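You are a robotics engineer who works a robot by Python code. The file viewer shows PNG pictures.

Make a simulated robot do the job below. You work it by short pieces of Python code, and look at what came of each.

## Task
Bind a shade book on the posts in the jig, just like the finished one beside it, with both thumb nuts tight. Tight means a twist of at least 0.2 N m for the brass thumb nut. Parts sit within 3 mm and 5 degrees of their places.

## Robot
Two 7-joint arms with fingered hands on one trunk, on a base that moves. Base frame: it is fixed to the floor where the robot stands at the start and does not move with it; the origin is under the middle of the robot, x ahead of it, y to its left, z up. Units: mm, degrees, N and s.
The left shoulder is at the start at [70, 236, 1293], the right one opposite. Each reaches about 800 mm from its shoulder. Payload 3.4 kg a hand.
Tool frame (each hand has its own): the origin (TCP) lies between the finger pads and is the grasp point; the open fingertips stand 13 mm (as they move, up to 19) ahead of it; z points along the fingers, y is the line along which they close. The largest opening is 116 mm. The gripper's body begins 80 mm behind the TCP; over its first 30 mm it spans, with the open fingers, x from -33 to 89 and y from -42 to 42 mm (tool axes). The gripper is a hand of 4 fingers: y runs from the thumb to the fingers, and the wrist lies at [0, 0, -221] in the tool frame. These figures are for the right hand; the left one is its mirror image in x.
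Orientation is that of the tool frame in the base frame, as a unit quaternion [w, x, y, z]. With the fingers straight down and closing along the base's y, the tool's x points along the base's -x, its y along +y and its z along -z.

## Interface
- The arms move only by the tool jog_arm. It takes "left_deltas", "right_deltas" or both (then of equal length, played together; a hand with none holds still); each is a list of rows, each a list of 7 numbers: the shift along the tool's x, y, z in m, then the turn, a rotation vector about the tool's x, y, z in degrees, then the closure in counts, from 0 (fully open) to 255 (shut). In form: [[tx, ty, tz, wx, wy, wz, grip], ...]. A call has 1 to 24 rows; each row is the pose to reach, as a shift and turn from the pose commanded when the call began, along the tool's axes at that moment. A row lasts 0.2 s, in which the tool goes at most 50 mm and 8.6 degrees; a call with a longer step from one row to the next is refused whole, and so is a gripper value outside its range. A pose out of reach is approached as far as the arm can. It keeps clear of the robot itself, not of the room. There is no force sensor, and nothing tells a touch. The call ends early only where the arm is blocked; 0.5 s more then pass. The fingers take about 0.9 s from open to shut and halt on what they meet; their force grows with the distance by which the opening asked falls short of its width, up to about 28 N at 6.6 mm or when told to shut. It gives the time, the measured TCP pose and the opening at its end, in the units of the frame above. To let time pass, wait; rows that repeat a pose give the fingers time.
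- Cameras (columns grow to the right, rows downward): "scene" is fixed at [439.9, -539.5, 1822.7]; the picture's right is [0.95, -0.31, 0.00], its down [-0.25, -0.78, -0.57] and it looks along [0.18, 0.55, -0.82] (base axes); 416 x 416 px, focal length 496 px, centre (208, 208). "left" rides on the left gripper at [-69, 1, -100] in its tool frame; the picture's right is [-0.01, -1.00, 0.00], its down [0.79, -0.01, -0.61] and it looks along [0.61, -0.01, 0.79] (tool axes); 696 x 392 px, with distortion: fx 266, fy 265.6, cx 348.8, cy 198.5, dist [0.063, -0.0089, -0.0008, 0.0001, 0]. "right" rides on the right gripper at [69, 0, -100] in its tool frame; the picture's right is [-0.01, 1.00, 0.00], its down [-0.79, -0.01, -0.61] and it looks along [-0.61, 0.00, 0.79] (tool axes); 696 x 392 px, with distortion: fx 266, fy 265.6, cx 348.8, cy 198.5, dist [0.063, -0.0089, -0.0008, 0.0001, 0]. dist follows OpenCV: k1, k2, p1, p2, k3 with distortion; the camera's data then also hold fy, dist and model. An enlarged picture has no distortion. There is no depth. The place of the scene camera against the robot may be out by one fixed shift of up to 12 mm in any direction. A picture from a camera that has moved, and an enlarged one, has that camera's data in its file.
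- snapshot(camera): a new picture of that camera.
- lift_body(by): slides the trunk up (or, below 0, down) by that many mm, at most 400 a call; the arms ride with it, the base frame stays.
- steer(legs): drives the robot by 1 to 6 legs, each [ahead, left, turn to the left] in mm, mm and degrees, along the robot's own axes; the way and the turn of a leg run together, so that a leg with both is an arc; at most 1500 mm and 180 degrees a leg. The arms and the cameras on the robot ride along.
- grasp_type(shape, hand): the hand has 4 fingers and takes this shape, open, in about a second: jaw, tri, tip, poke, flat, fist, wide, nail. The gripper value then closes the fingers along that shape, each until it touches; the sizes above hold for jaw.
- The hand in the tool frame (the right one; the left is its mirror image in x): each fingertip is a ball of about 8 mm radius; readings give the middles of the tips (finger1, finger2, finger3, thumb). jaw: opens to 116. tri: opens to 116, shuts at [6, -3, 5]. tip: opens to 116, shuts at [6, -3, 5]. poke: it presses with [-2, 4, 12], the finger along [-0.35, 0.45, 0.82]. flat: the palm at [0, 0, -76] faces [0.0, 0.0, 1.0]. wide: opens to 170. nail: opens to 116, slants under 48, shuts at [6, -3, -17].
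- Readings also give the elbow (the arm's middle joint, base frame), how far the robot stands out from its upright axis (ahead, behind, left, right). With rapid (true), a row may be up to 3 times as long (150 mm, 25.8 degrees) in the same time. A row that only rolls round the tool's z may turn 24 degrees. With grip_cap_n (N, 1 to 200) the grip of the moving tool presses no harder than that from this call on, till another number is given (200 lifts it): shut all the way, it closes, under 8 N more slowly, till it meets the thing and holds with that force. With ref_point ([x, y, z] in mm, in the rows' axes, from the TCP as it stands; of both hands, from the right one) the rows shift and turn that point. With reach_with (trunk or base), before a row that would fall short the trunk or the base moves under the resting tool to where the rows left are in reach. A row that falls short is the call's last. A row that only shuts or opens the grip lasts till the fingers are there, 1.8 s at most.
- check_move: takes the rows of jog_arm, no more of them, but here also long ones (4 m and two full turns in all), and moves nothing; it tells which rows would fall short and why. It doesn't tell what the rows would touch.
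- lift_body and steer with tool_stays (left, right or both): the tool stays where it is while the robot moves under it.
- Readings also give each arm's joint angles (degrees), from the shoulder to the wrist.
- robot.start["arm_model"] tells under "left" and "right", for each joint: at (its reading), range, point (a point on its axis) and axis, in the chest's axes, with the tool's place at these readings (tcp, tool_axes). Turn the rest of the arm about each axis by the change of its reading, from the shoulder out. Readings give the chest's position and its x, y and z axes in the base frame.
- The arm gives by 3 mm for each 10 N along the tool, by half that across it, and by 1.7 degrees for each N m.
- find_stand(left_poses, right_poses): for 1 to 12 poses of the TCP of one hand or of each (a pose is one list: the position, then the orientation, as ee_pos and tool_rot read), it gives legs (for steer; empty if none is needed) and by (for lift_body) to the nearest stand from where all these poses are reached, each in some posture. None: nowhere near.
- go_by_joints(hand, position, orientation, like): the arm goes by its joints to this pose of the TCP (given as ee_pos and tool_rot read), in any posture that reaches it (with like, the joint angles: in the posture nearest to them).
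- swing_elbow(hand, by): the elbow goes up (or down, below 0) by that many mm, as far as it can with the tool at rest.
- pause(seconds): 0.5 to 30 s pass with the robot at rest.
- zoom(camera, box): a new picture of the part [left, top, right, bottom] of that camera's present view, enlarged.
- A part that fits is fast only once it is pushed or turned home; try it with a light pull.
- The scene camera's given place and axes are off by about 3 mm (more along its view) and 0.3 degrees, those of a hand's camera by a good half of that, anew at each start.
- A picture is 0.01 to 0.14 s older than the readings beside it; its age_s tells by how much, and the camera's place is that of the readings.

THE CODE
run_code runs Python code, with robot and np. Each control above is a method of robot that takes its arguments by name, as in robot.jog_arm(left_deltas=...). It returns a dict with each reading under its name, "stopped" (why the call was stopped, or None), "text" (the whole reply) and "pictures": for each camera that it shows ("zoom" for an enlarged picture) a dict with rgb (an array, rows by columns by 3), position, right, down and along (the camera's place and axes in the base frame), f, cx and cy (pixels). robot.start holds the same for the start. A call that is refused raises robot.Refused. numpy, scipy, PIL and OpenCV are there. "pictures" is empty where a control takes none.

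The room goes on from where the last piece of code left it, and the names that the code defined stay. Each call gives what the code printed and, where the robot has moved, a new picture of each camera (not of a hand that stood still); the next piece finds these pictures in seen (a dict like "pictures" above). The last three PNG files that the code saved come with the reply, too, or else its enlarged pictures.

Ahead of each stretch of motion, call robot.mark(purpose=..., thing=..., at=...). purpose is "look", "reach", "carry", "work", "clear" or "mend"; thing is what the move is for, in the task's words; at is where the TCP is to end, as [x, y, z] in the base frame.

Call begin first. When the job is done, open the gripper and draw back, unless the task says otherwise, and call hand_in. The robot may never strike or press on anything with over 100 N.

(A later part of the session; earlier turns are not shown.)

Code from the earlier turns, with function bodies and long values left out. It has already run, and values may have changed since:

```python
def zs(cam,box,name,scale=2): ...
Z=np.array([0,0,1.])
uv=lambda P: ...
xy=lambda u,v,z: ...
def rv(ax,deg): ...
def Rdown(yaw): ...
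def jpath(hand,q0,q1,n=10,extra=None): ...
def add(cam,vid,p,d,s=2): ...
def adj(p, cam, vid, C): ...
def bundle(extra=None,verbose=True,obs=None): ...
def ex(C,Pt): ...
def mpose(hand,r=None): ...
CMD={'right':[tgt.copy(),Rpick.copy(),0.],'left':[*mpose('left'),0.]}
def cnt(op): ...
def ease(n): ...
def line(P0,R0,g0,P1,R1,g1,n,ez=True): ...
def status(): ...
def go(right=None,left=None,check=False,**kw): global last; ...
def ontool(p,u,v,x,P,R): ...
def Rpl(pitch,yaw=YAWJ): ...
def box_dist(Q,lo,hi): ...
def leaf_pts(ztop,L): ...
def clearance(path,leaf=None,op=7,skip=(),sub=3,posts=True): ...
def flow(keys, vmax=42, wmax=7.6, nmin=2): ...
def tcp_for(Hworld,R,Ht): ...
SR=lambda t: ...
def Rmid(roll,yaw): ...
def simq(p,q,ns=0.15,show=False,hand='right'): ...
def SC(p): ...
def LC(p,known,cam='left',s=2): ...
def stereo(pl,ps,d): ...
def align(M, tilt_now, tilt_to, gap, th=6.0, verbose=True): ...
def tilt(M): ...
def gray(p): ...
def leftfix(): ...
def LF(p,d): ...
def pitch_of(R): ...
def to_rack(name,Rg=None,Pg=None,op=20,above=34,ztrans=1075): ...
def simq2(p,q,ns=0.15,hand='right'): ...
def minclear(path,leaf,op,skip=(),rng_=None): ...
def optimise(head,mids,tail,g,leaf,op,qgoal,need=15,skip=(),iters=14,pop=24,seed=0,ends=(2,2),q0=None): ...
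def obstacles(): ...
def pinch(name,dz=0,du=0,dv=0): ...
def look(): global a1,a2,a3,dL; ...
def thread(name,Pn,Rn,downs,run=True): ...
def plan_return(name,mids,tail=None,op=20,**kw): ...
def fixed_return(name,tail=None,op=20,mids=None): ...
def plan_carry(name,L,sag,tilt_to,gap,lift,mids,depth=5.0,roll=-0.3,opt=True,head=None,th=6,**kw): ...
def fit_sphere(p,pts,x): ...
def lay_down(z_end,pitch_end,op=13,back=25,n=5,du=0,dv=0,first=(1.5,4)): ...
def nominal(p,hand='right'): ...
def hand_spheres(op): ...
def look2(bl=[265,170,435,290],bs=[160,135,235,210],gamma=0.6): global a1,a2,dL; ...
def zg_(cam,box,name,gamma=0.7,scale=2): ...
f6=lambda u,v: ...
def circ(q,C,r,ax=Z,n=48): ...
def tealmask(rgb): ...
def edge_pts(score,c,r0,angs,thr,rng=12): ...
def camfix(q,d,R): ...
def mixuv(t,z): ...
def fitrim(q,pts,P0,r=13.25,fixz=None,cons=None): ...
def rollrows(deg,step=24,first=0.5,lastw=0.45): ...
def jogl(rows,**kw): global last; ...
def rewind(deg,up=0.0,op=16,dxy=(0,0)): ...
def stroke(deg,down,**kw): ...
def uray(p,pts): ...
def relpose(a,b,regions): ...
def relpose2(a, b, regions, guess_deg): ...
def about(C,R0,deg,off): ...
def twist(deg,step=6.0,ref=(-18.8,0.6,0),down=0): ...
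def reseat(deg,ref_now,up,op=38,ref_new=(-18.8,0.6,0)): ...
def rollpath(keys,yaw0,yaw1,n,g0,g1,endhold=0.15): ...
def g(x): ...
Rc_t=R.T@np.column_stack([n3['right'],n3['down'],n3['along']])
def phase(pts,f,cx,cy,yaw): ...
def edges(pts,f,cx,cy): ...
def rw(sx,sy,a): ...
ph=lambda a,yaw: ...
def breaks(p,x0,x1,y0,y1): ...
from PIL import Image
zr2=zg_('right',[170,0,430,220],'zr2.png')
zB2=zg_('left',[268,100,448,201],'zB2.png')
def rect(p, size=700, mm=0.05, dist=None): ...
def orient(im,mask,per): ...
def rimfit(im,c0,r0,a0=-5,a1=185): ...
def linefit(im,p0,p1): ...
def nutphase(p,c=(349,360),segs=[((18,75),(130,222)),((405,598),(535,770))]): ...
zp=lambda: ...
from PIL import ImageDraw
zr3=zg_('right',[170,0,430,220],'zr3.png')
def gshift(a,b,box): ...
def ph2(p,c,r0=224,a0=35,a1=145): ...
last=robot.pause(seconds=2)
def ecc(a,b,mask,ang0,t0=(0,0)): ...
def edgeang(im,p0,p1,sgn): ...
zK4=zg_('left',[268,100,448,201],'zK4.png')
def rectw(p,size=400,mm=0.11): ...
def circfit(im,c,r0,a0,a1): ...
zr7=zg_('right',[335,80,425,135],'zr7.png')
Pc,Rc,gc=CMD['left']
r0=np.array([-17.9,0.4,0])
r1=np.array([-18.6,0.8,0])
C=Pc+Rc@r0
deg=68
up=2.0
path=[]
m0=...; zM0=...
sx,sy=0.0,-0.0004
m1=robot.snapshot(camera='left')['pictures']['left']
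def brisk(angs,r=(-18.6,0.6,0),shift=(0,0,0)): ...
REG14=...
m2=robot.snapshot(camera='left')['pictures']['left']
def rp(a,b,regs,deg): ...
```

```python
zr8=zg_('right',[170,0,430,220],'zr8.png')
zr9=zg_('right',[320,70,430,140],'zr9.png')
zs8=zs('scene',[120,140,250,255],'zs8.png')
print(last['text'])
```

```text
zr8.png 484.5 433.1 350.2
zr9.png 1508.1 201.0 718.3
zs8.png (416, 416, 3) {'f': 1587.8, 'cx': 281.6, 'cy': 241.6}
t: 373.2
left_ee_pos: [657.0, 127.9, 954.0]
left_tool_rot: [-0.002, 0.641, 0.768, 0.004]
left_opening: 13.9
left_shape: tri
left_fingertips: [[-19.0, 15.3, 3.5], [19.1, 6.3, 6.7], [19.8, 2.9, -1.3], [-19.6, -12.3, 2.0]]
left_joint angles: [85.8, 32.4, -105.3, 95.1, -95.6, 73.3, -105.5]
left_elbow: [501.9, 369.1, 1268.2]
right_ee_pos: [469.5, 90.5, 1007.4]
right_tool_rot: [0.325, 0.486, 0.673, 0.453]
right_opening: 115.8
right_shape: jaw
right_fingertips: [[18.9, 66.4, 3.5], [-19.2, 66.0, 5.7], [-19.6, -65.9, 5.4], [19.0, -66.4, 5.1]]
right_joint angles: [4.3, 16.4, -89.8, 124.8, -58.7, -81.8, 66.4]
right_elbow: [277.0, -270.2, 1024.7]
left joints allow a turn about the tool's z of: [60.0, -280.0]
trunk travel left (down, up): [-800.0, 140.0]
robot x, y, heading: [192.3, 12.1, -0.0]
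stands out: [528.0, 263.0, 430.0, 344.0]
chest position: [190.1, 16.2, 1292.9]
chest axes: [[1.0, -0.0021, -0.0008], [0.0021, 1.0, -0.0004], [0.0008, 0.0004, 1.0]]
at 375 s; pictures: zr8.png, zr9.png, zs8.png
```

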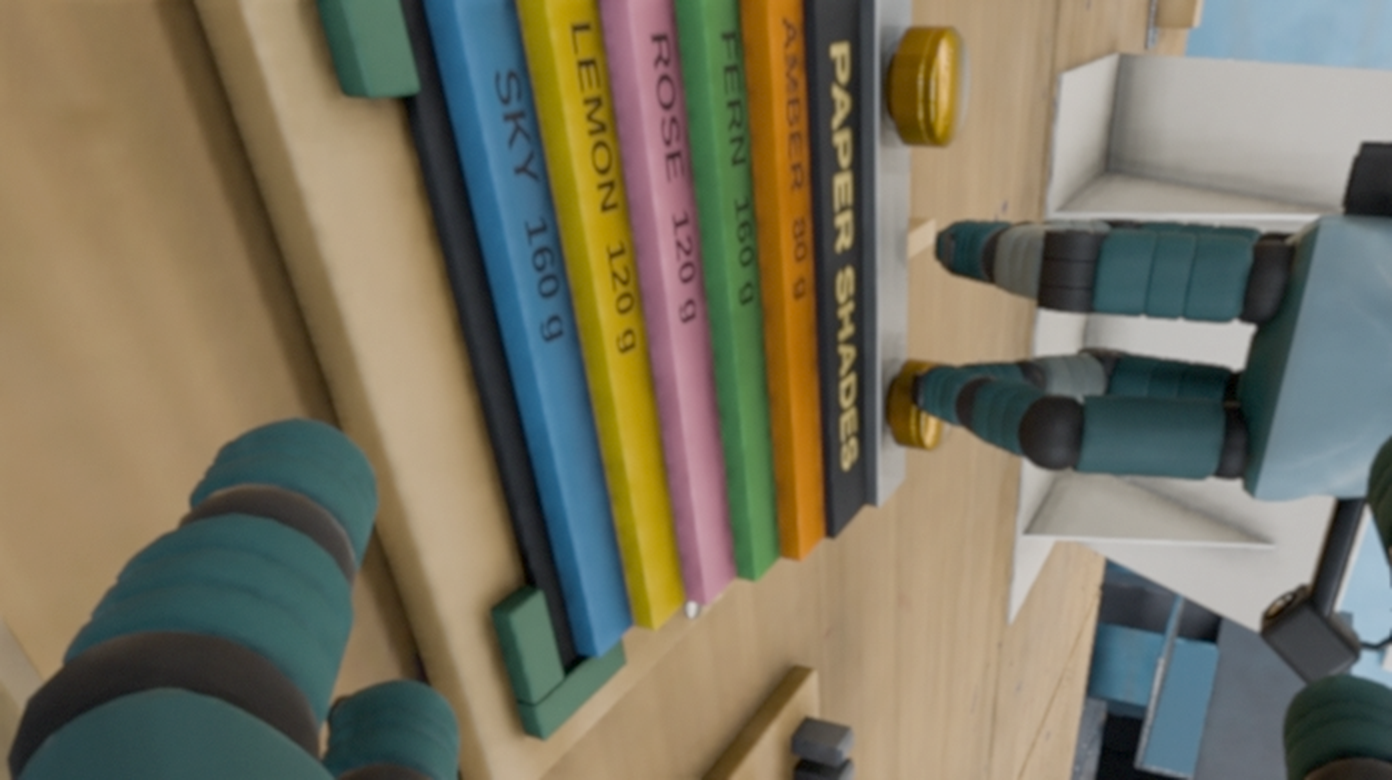

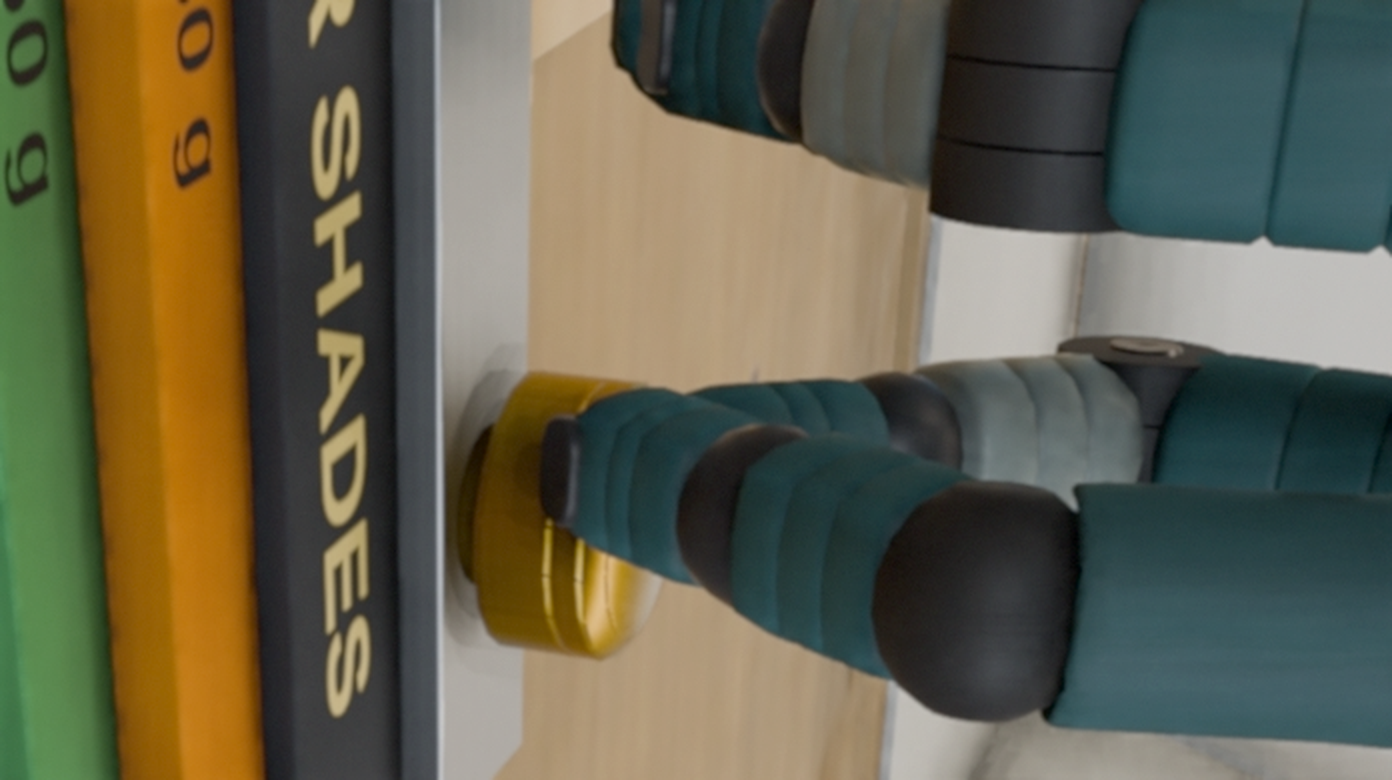

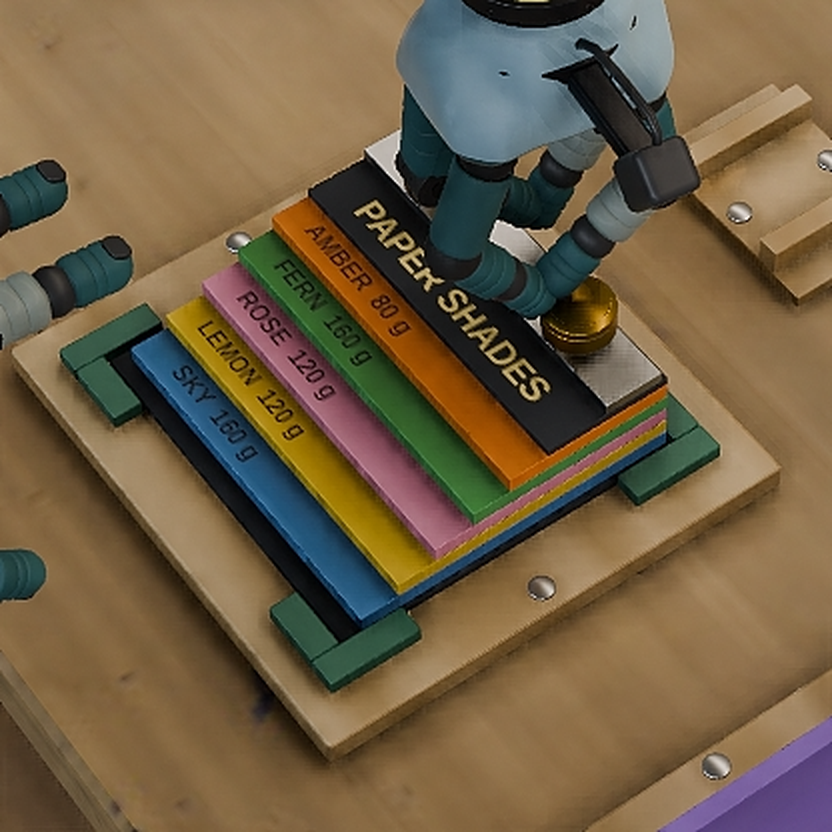

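```python
def prj(p,X):
    d=np.array(X)-np.array(p['position']);return np.array([d@np.array(p['right']),d@np.array(p['down'])])/(d@np.array(p['along']))*p['f']+np.array([p['cx'],p['cy']])
def ray(p,u,v):
    d=np.array(p['along'])+(u/2-p['cx'])/p['f']*np.array(p['right'])+(v/2-p['cy'])/p['f']*np.array(p['down']);return d/np.linalg.norm(d)
print('cam',uv(np.array(zr9['position'])))
P,R=mpose('left');tips=[P+R@np.array(t) for t in last['left_fingertips']]
print([uv(t) for t in tips])
Cn=P+R@np.array([-19,1.5,0]);print('nut axis',uv(Cn))
def hit(p,u,v,Q):
    # point on the ray nearest (in plan) to Q
    o=np.array(p['position']);d=ray(p,u,v);t=((Q-o)[:2]@d[:2])/(d[:2]@d[:2]);return o+t*d
o=np.array(zr9['position']);tow=(o-Cn)*[1,1,0];tow/=np.linalg.norm(tow)
for nm,u,v,Q in [('head bottom near',478,520,Cn+13.25*tow),('rim near',582,560,Cn+13.25*tow),('strip near top edge',438,520,Cn+10*tow),('strip far edge',527,330,Cn-10*tow),('collar base near',458,510,Cn+8*tow),('nail low',541,470,tips[3]+2*tow),('dome top',660,570,Cn)]:
    print(nm,uv(hit(zr9,u,v,Q)))
im=Image.open('zr9.png').convert('RGB');d=ImageDraw.Draw(im)
for t in tips:
    c=2*prj(zr9,t);r_=2*zr9['f']*8/((t-o)@np.array(zr9['along']));d.ellipse([c[0]-r_,c[1]-r_,c[0]+r_,c[1]+r_],outline=(255,0,0))
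im.save('ov9.png')
# the open pinch k4
Pk=xy(678.18,-95.66,952.5);Rk=Rdown(-149);tk=[Pk+Rk@np.array(t) for t in [[-18.4,27.8,4.8],[18.3,26.6,4.6],[18.9,-26.8,4.8],[-18.8,-28.7,5.0]]]
im=Image.open('zr7.png').convert('RGB');d=ImageDraw.Draw(im);o=np.array(zr7['position'])
for t in tk:
    c=2*prj(zr7,t);r_=2*zr7['f']*8/((t-o)@np.array(zr7['along']));d.ellipse([c[0]-r_,c[1]-r_,c[0]+r_,c[1]+r_],outline=(255,0,0))
im.save('ov7.png')
print('k4 nail low',uv(hit(zr7,263,235,tk[3]+2*tow)),'head bottom',uv(hit(zr7,342,520,Cn+13.25*tow)),'rim',uv(hit(zr7,478,560,Cn+13.25*tow)))
```

```text
cam [ 382.35    7.29 1047.2 ]
[array([ 676.27, -106.96,  950.4 ]), array([672.74, -67.95, 947.48]), array([669.44, -66.84, 955.47]), array([ 648.85, -103.68,  951.8 ])]
nut axis [ 662.59 -105.04  953.85]
head bottom near [650.35 -99.98 944.44]
rim near [ 649.46 -102.13  955.53]
strip near top edge [ 653.17 -101.67  939.13]
strip far edge [677.93 -90.43 939.12]
collar base near [ 655.47 -101.3   940.35]
nail low [650.29 -94.24 950.87]
dome top [ 661.76 -107.06  959.55]
k4 nail low [646.   -78.24 938.81] head bottom [ 650.25 -100.21  943.38] rim [ 649.68 -101.63  954.64]
at 375 s; pictures: ov9.png, ov7.png
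```

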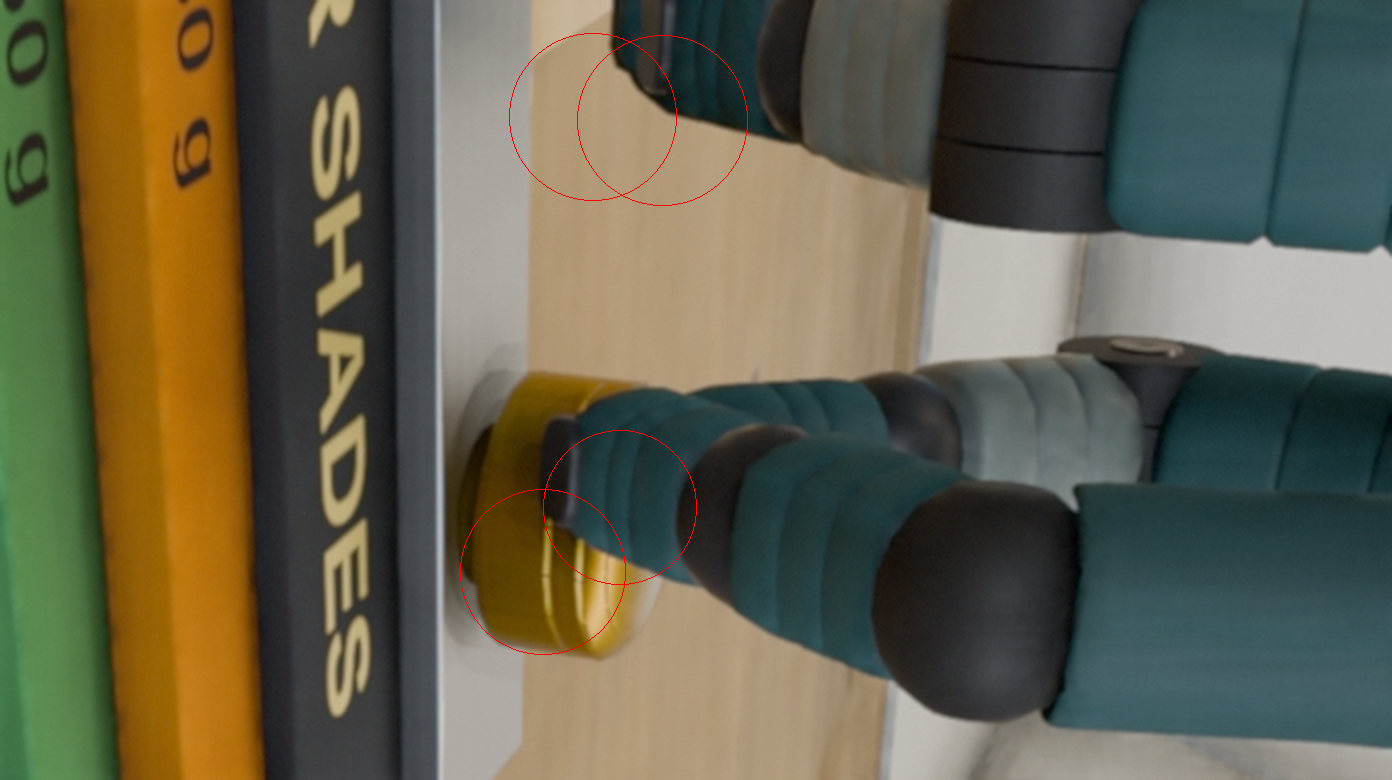

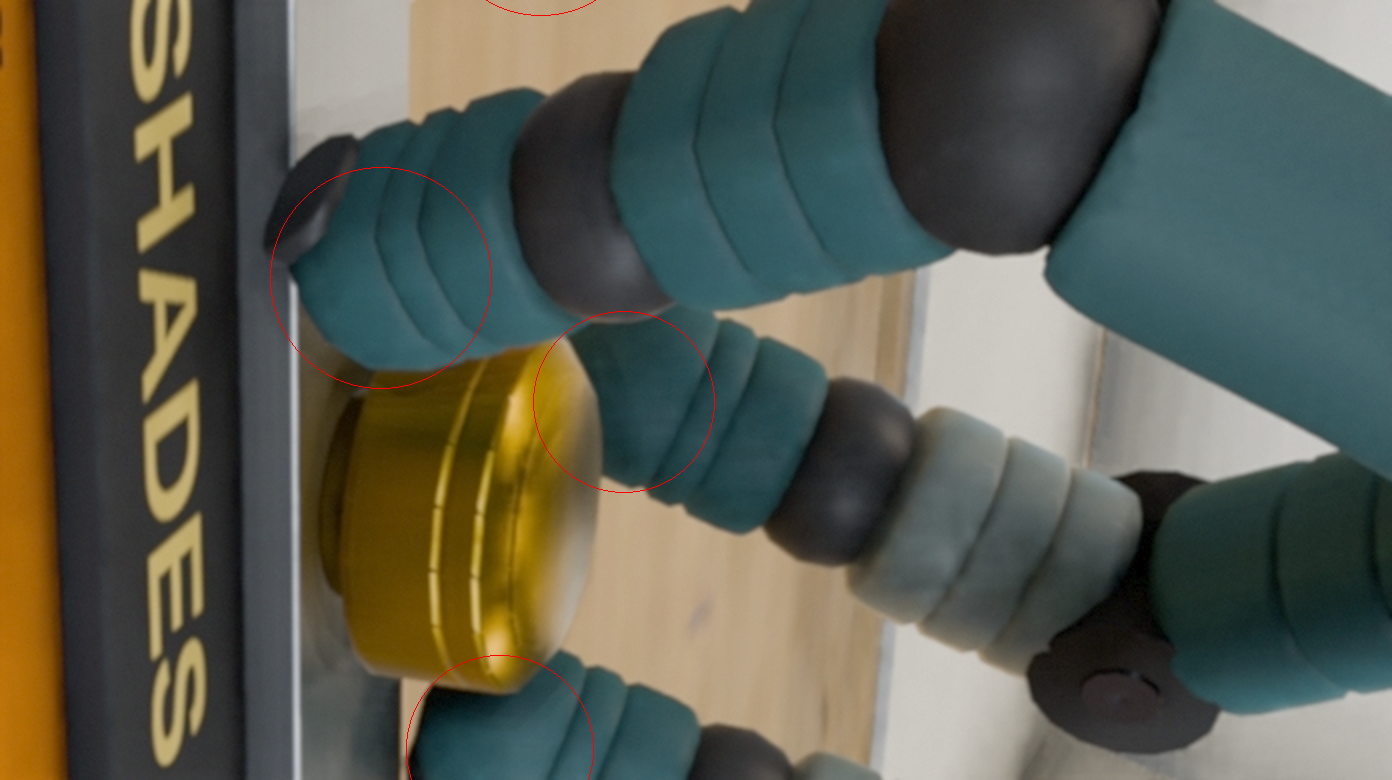

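```python
s=robot.snapshot(camera='left');print({k:v for k,v in s.items() if k!='pictures'})
m3=s['pictures']['left'];print(uv(np.array(m3['position'])),uv(np.array(m2['position'])))
Image.fromarray(m3['rgb']).resize((1392,784),Image.LANCZOS).save('m3.png')
zM3=zg_('left',[268,100,448,201],'zM3.png')
zr10=zg_('right',[320,40,470,140],'zr10.png')
```

```text
{'stopped': None, 'text': 'taken', 'taken': ''}
[ 656.55 -148.01 1063.8 ] [ 653.99 -155.06 1054.3 ]
zM3.png 1033.1 312.9 379.6
zr10.png 1060.8 167.0 619.2
at 375 s; pictures: m3.png, zM3.png, zr10.png
```

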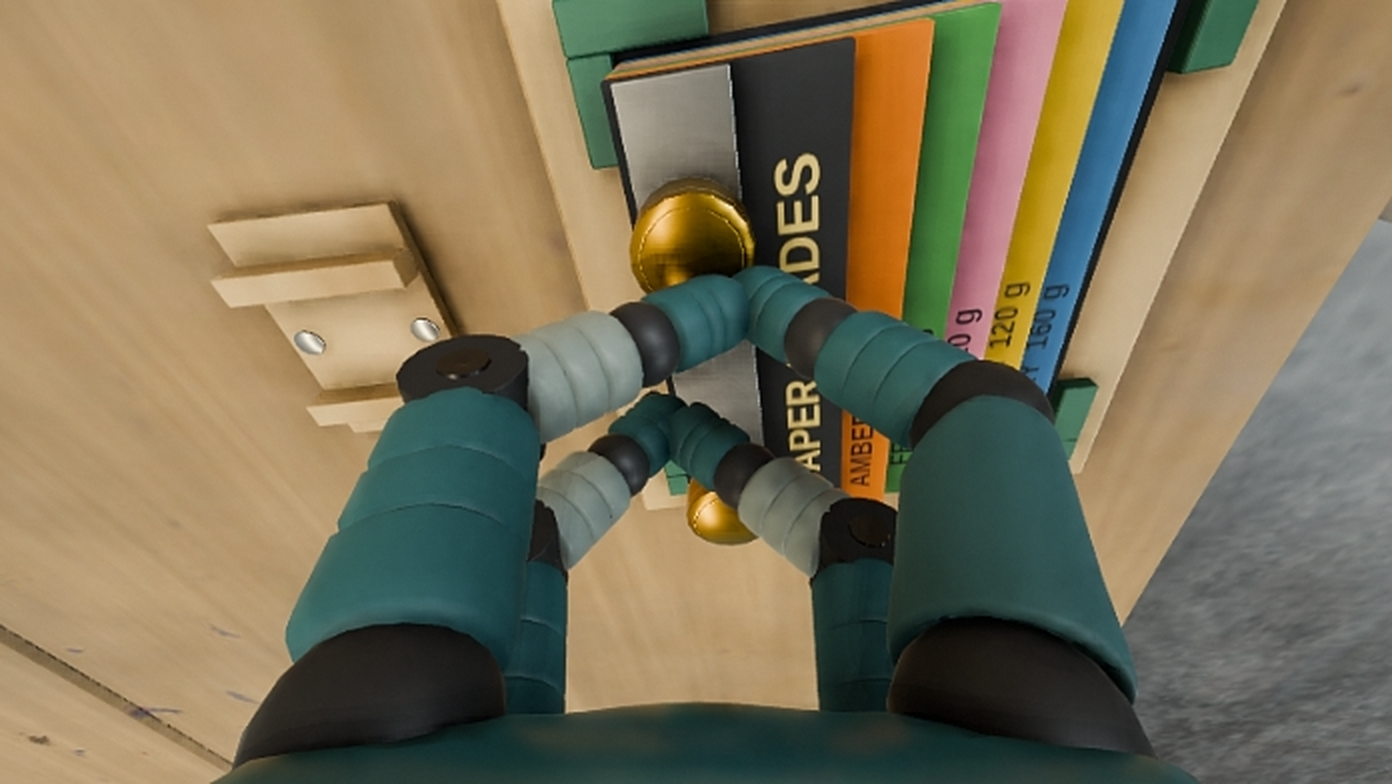

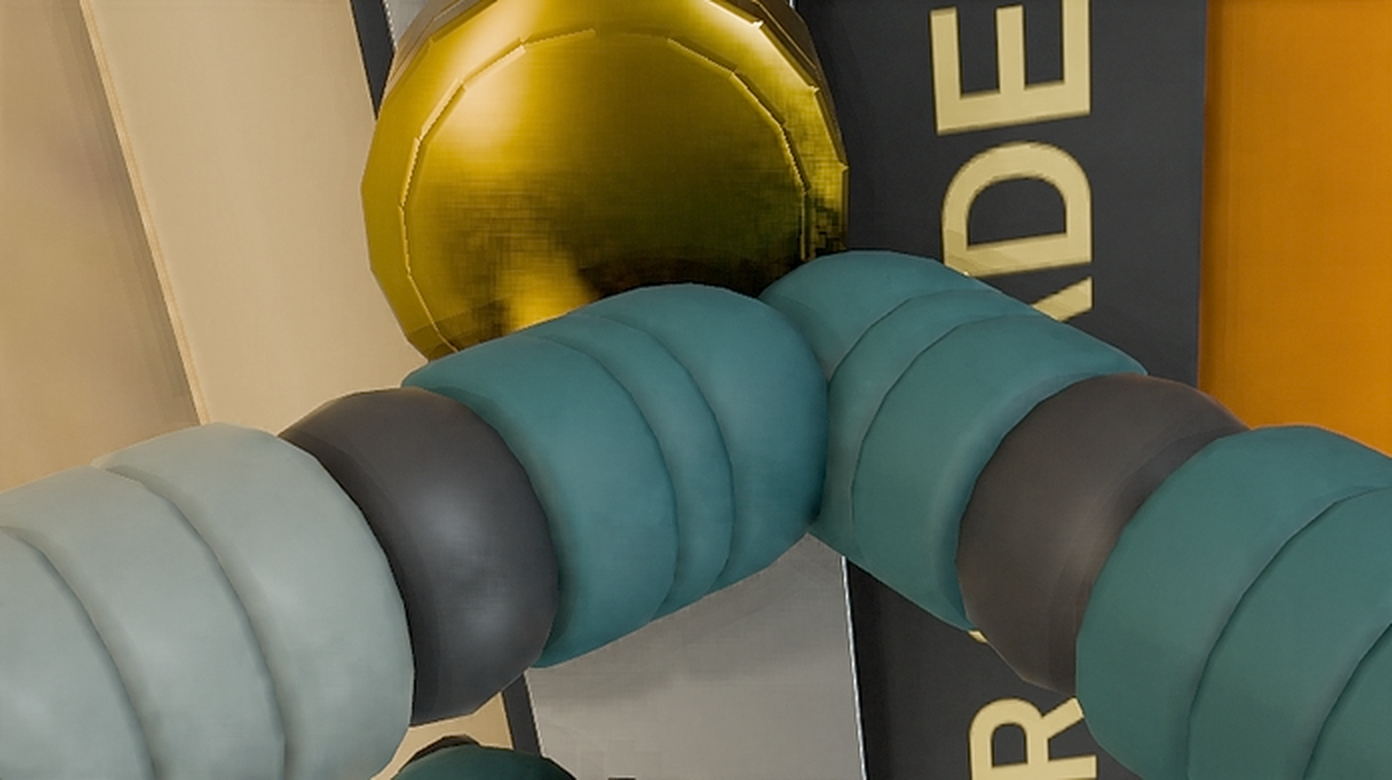

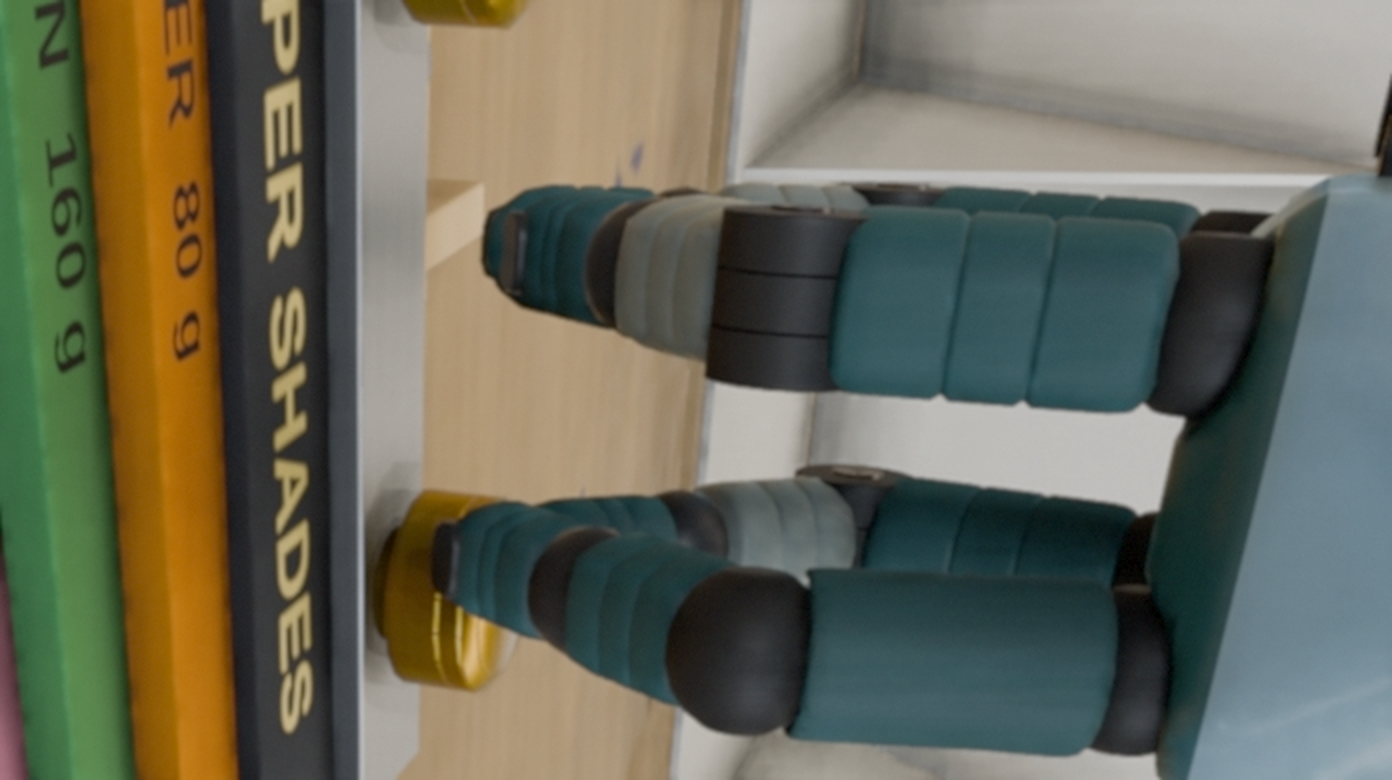

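```python
last=robot.pause(seconds=0.5);status();print(last['text'])
m4=robot.snapshot(camera='left')['pictures']['left'];print(uv(np.array(m4['position'])))
zr11=zg_('right',[170,0,430,220],'zr11.png')
for nm,b in [('jig block',(235,285,290,380)),('jig block2',(140,5,200,60)),('far',(530,30,600,100)),('sky',(240,30,290,190)),('cover',(400,20,432,150)),('nutA',(440,8,490,82))]:
    try: print(nm,gshift(zr3,zr11,b),gshift(zr3,zr2,b))
    except Exception as e: print(nm,'fail')
```

```text
right uv [ 475.9   -61.25 1008.7 ] err [0.9  0.75 0.7 ] rot err [0.16, 0.23, 0.24] open 115.8 q [4.4, 16.4, -89.7, 124.7, -58.5, -81.7, 66.4]
left uv [666.82 -80.07 963.9 ] err [ 0.81  5.63 11.04] rot err [-0.51, -0.05, -0.17] open 6.3 q [86.5, 34.6, -104.6, 96.4, -94.8, 73.4, -106.8]
t 375.5 stopped None chest [189.8, 16.4, 1292.9]
t: 375.5
left_ee_pos: [658.0, 134.5, 963.9]
left_tool_rot: [0.004, 0.641, 0.767, -0.002]
left_opening: 6.3
left_shape: tri
left_fingertips: [[-18.3, -4.8, -1.8], [19.0, 6.6, 4.4], [19.9, -3.9, 4.0], [-17.9, -15.5, 4.1]]
left_joint angles: [86.5, 34.6, -104.6, 96.4, -94.8, 73.4, -106.8]
left_elbow: [502.5, 382.7, 1271.8]
right_ee_pos: [470.9, 92.1, 1008.7]
right_tool_rot: [0.325, 0.486, 0.673, 0.453]
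right_opening: 115.8
right_shape: jaw
right_fingertips: [[18.9, 66.4, 3.5], [-19.2, 66.0, 5.7], [-19.6, -65.9, 5.4], [19.0, -66.4, 5.1]]
right_joint angles: [4.4, 16.4, -89.7, 124.7, -58.5, -81.7, 66.4]
right_elbow: [277.0, -270.2, 1024.7]
trunk travel left (down, up): [-800.0, 140.0]
robot x, y, heading: [192.4, 12.2, -0.0]
stands out: [519.0, 263.0, 439.0, 344.0]
chest position: [189.8, 16.4, 1292.9]
chest axes: [[1.0, -0.0019, -0.0005], [0.0019, 1.0, -0.0005], [0.0005, 0.0005, 1.0]]
[ 657.5  -148.32 1064.3 ]
zr11.png 484.5 433.1 350.2
jig block (array([0.53, 0.02], dtype=float32), 0.9951056278949778) (array([-0.5 ,  1.96], dtype=float32), 0.9785874650264818)
jig block2 (array([0.85, 0.93], dtype=float32), 0.9927130058298158) (array([-0.77,  2.02], dtype=float32), 0.9968134341676818)
far (array([ 3.62, -4.42], dtype=float32), 0.7127328295390866) (array([0.93, 3.16], dtype=float32), 0.7805902856242362)
sky (array([2.39, 0.72], dtype=float32), 0.9669234311937477) (array([-0.52,  2.22], dtype=float32), 0.9975117383725941)
cover (array([0.82, 0.24], dtype=float32), 0.9862325338422645) (array([-0.12,  1.61], dtype=float32), 0.9947764736551836)
nutA (array([0.14, 0.37], dtype=float32), 0.9827476532113489) (array([-0.37,  1.49], dtype=float32), 0.9725361975652198)
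at 376 s; pictures: scene, left, zr11.png
```

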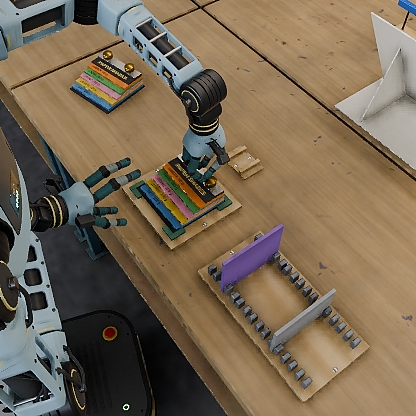

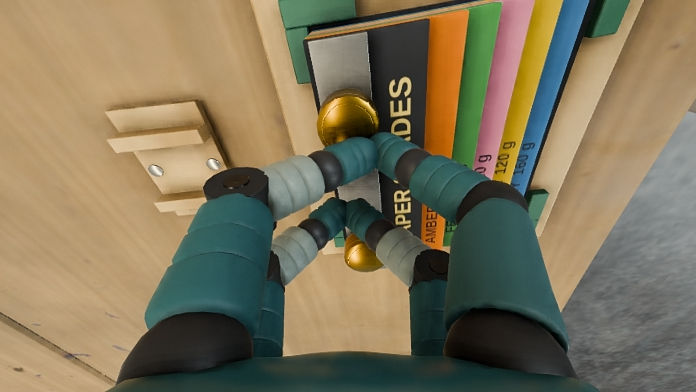

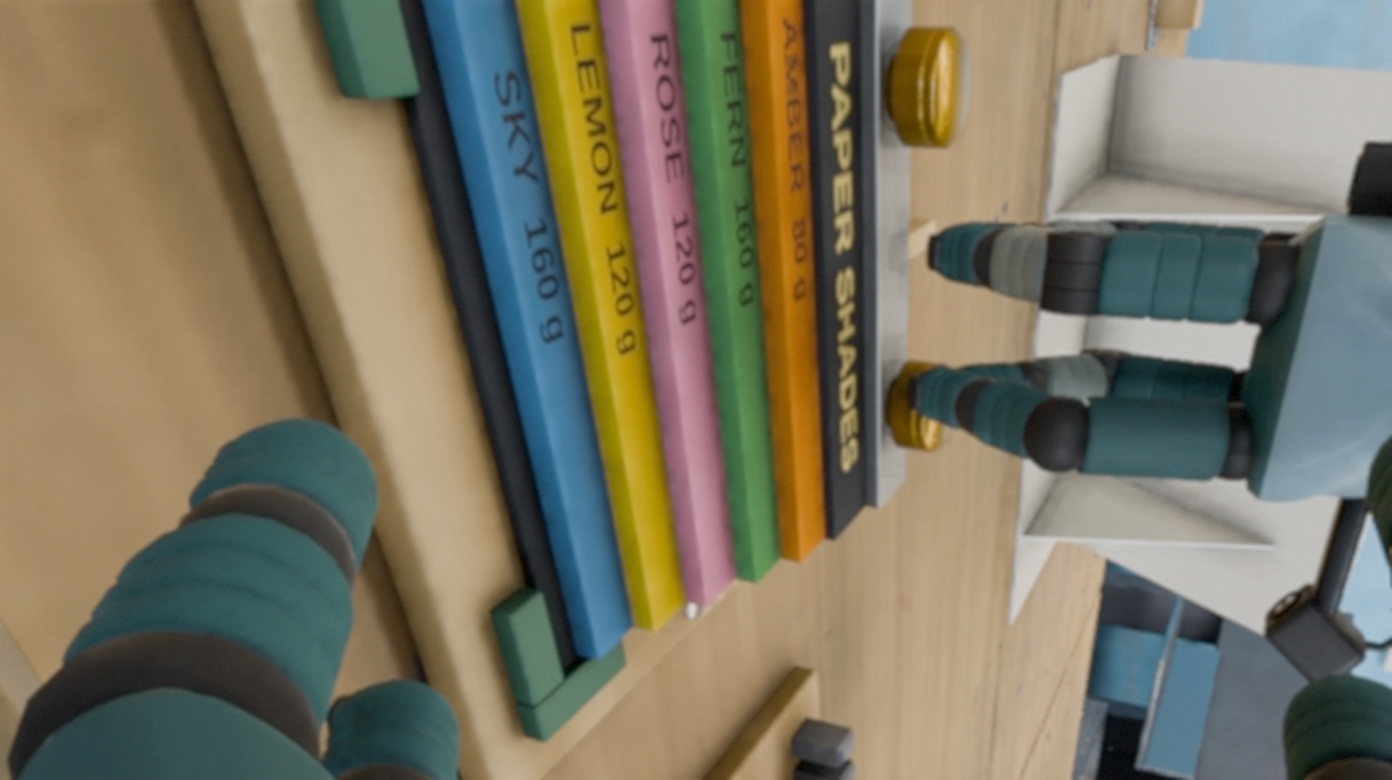

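```python
Pc,Rc,gc=CMD['left'];Pa_=xy(666.8,-80.3,963.5)
Cb=xy(664.6,-104.2,0);Ph=Cb-Rc@np.array([-18.6,0.8,0]);Ph[2]=976
path=[(Pc+(Pa_-Pc)*0.55,Rc,255),(Pa_+1*Z,Rc,255),(Pa_+9*Z,Rc,255),((Pa_+Ph)/2+Z*6.5,Rc,cnt(22)),(Ph,Rc,cnt(42)),(Ph+0.1*Z,Rc,cnt(42))]
for p_ in path: print(uv(p_[0]))
robot.mark(purpose='mend',thing='right thumb nut',at=[float(x) for x in Ph])
go(left=path);print(last['left_fingertips'])
m5=robot.snapshot(camera='left')['pictures']['left']
zM5=zg_('left',[268,70,448,171],'zM5.png')
zr12=zg_('right',[335,80,425,135],'zr12.png')
zr13=zg_('right',[170,0,430,220],'zr13.png')
```

```text
[666.44 -82.73 958.71]
[666.8 -80.3 964.5]
[666.8 -80.3 972.5]
[666.6  -82.98 976.25]
[666.4  -85.67 976.  ]
[666.4  -85.67 976.1 ]
right uv [ 476.21  -61.25 1008.7 ] err [1.21 0.75 0.7 ] rot err [0.07, 0.36, 0.26] open 115.8 q [4.3, 16.4, -89.8, 124.8, -58.7, -81.8, 66.4]
left uv [668.43 -79.66 983.  ] err [2.03 6.01 6.9 ] rot err [-0.26, -0.02, -0.01] open 42.2 q [88.4, 35.3, -103.5, 97.8, -93.5, 75.7, -106.3]
t 377.5 stopped None chest [191.8, 16.0, 1292.7]
[[-19.6, 28.6, 4.3], [18.1, 29.2, 4.5], [19.0, -28.7, 3.9], [-19.6, -29.1, 4.2]]
zM5.png 1036.8 312.7 494.8
zr12.png 1913.8 125.8 842.7
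zr13.png 484.5 433.1 350.2
at 378 s; pictures: scene, left, zM5.png, zr12.png, zr13.png
```

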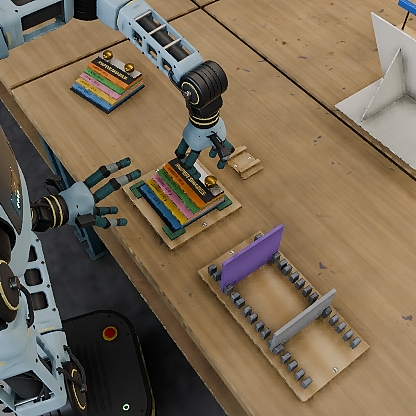

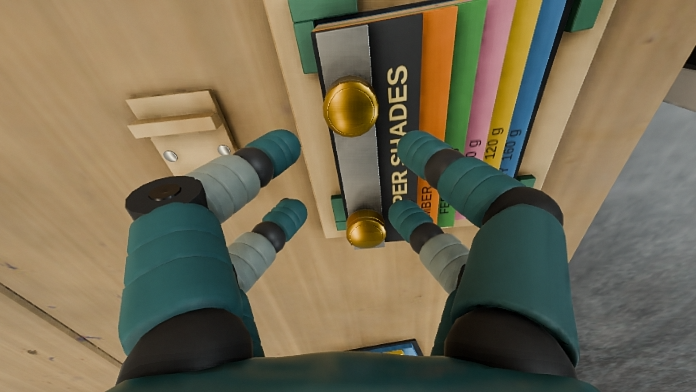

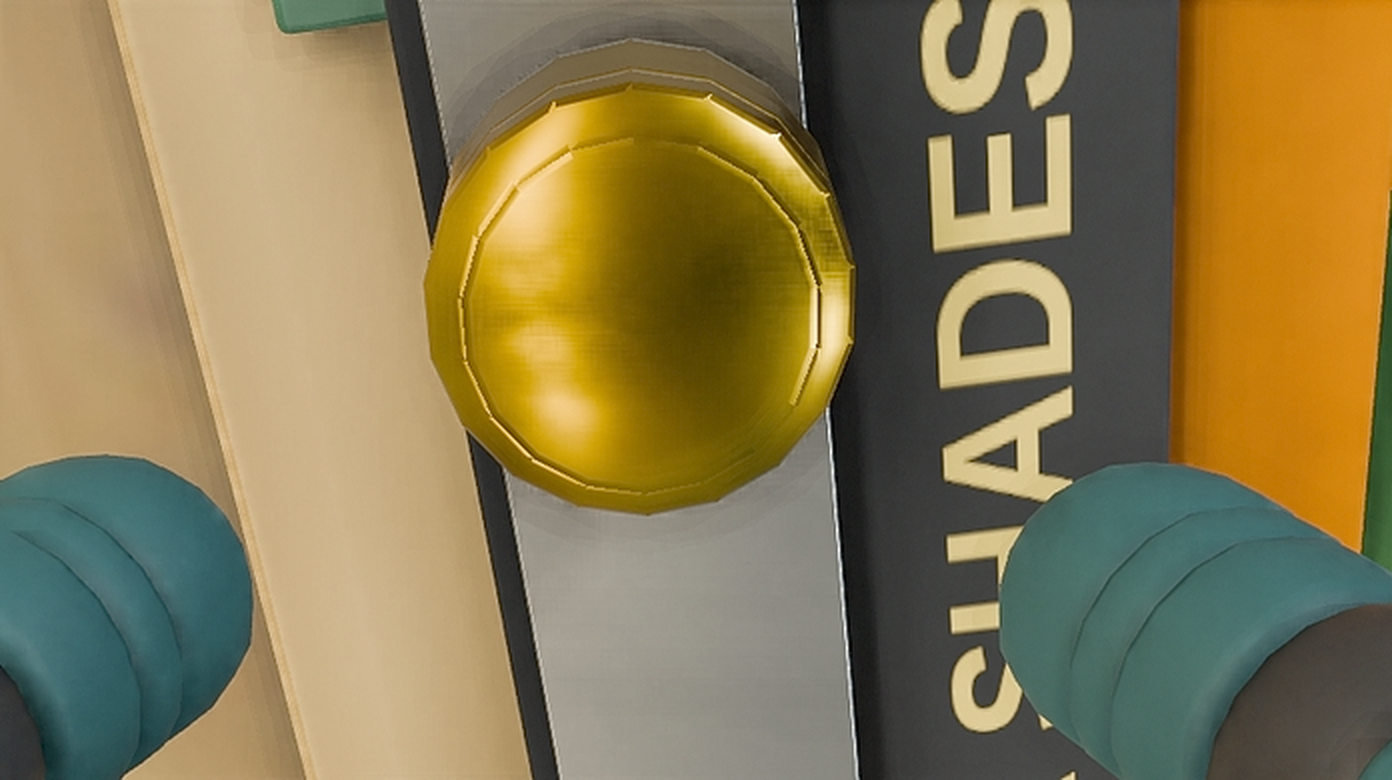

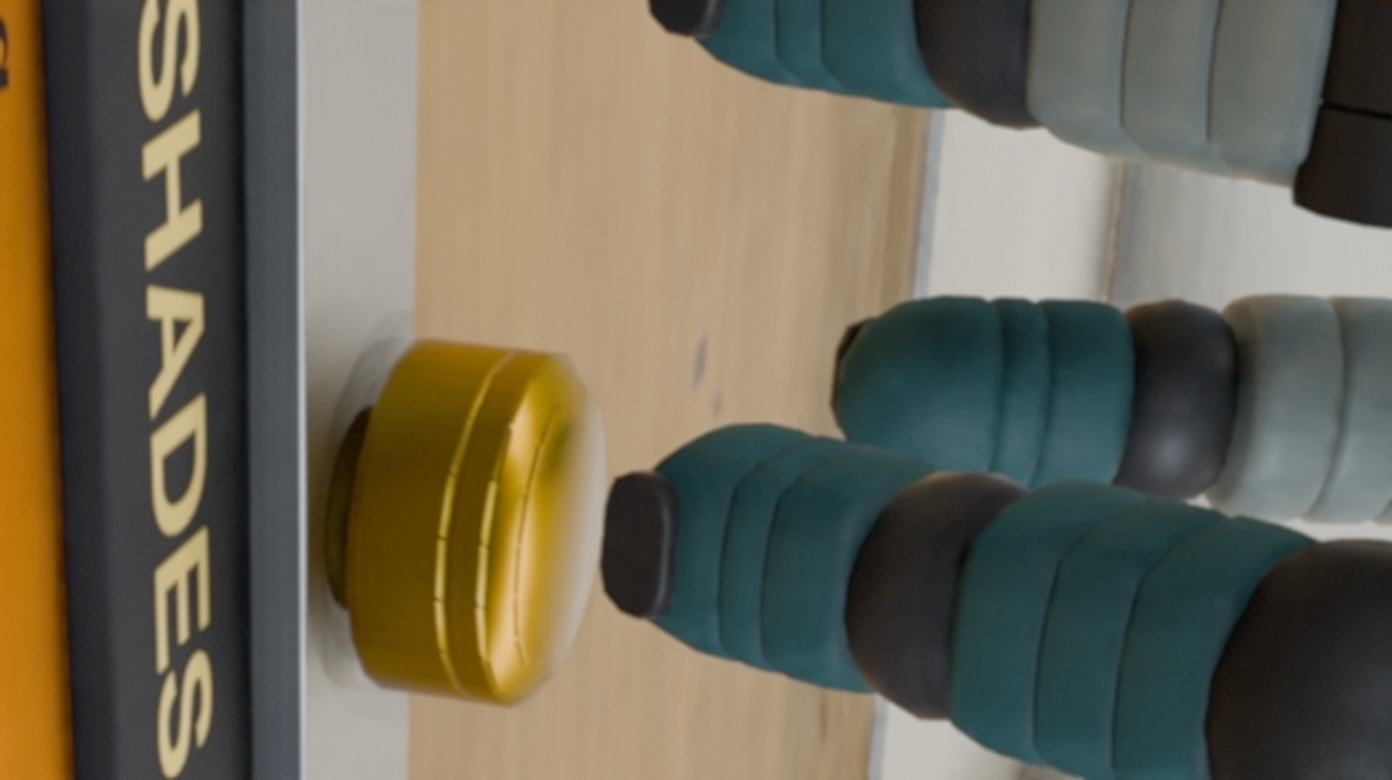

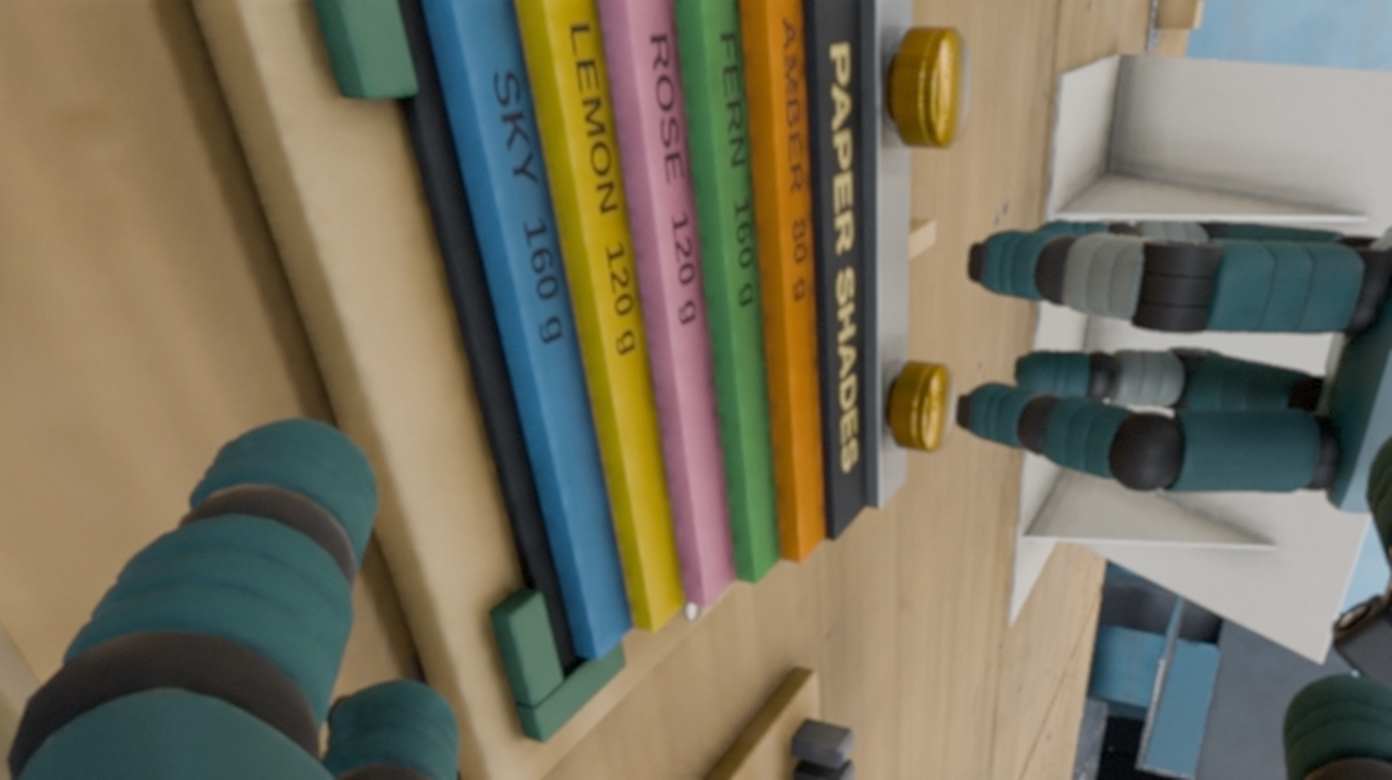

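```python
def nut3(p,top,bot,left,right):
    # rim outline in 2x picture: rows of top and bottom, columns of left and right
    f,cx,cy=p['f'],p['cx'],p['cy']
    def pl(u,v):
        d=Rc_t@np.array([(u/2-cx)/f,(v/2-cy)/f,1]);return d/d[2]
    um=(left+right)/2
    a,b=pl(um,top),pl(um,bot);c=(a+b)/2
    cc=c@Rc_t;vm=2*(cc[1]/cc[2]*f+cy)
    l,r=pl(left,vm),pl(right,vm)
    d1=26.5/np.linalg.norm(a-b);d2=26.5/np.linalg.norm(l-r);d=(d1+d2)/2
    X=c*d+np.array([-69,1,-100]);print('depths',round(d1,1),round(d2,1),'nut in tool',X);return X
X0=nut3(zM0,167,613,368,862);X5=nut3(zM5,87,514,425,855);nut3(zK4,200,640,366,864);nut3(zB2,162,613,330,835)
Pc,Rc,gc=CMD['left'];Pm,Rm_=mpose('left')
# take over the shifted aim
CMD['left'][0]=Pm+xy(1.5,0.2,0)
Pc=CMD['left'][0]
sh=X5-X0;print('shift in tool',sh, 'z from readings',Pm[2]-955.1)
sh[2]=(sh[2]+Pm[2]-955.1)/2+1.6
Pt=Pc+Rc@sh;print(uv(Pc),uv(Pt))
mid=Pt+Z*14
path=flow([(Pc,Rc,gc),(mid,Rc,cnt(42)),(Pt,Rc,cnt(40))],vmax=14)
for p_ in path: print(uv(p_[0]))
```

```text
depths 99.7 99.6 nut in tool [-16.81   1.15  -0.36]
depths 127.3 126.9 nut in tool [-24.53  -0.26  27.09]
depths 99.1 97.8 nut in tool [-15.65   1.13  -1.54]
depths 98.7 97.5 nut in tool [-17.72   2.86  -1.89]
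shift in tool [-7.72 -1.4  27.45] z from readings 27.899999999999977
[669.93 -79.46 983.  ] [667.46 -86.91 953.73]
[668.68 -83.22 977.95]
[667.46 -86.91 967.15]
[667.46 -86.91 957.81]
[667.46 -86.91 953.73]
at 378 s; pictures: none, as the robot has not moved
```

```python
robot.mark(purpose='mend',thing='right thumb nut',at=[float(x) for x in Pt])
go(left=path);print(last['left_fingertips'])
p0=robot.snapshot(camera='left')['pictures']['left']
zP0=zg_('left',[268,100,448,201],'zP0.png')
```

```text
right uv [ 476.21  -61.25 1008.7 ] err [1.21 0.75 0.7 ] rot err [0.07, 0.36, 0.26] open 115.8 q [4.3, 16.4, -89.8, 124.8, -58.7, -81.8, 66.4]
left uv [667.17 -86.3  953.8 ] err [-0.3   0.61  0.07] rot err [-0.1, -0.06, -0.01] open 40.3 q [85.4, 32.9, -104.8, 95.1, -95.8, 73.0, -105.9]
t 378.8 stopped None chest [191.8, 16.0, 1292.7]
[[-19.4, 27.8, 4.6], [18.8, 27.5, 5.1], [18.9, -27.7, 5.0], [-18.8, -27.8, 4.1]]
zP0.png 1033.1 312.9 379.6
at 379 s; pictures: scene, left, zP0.png
```

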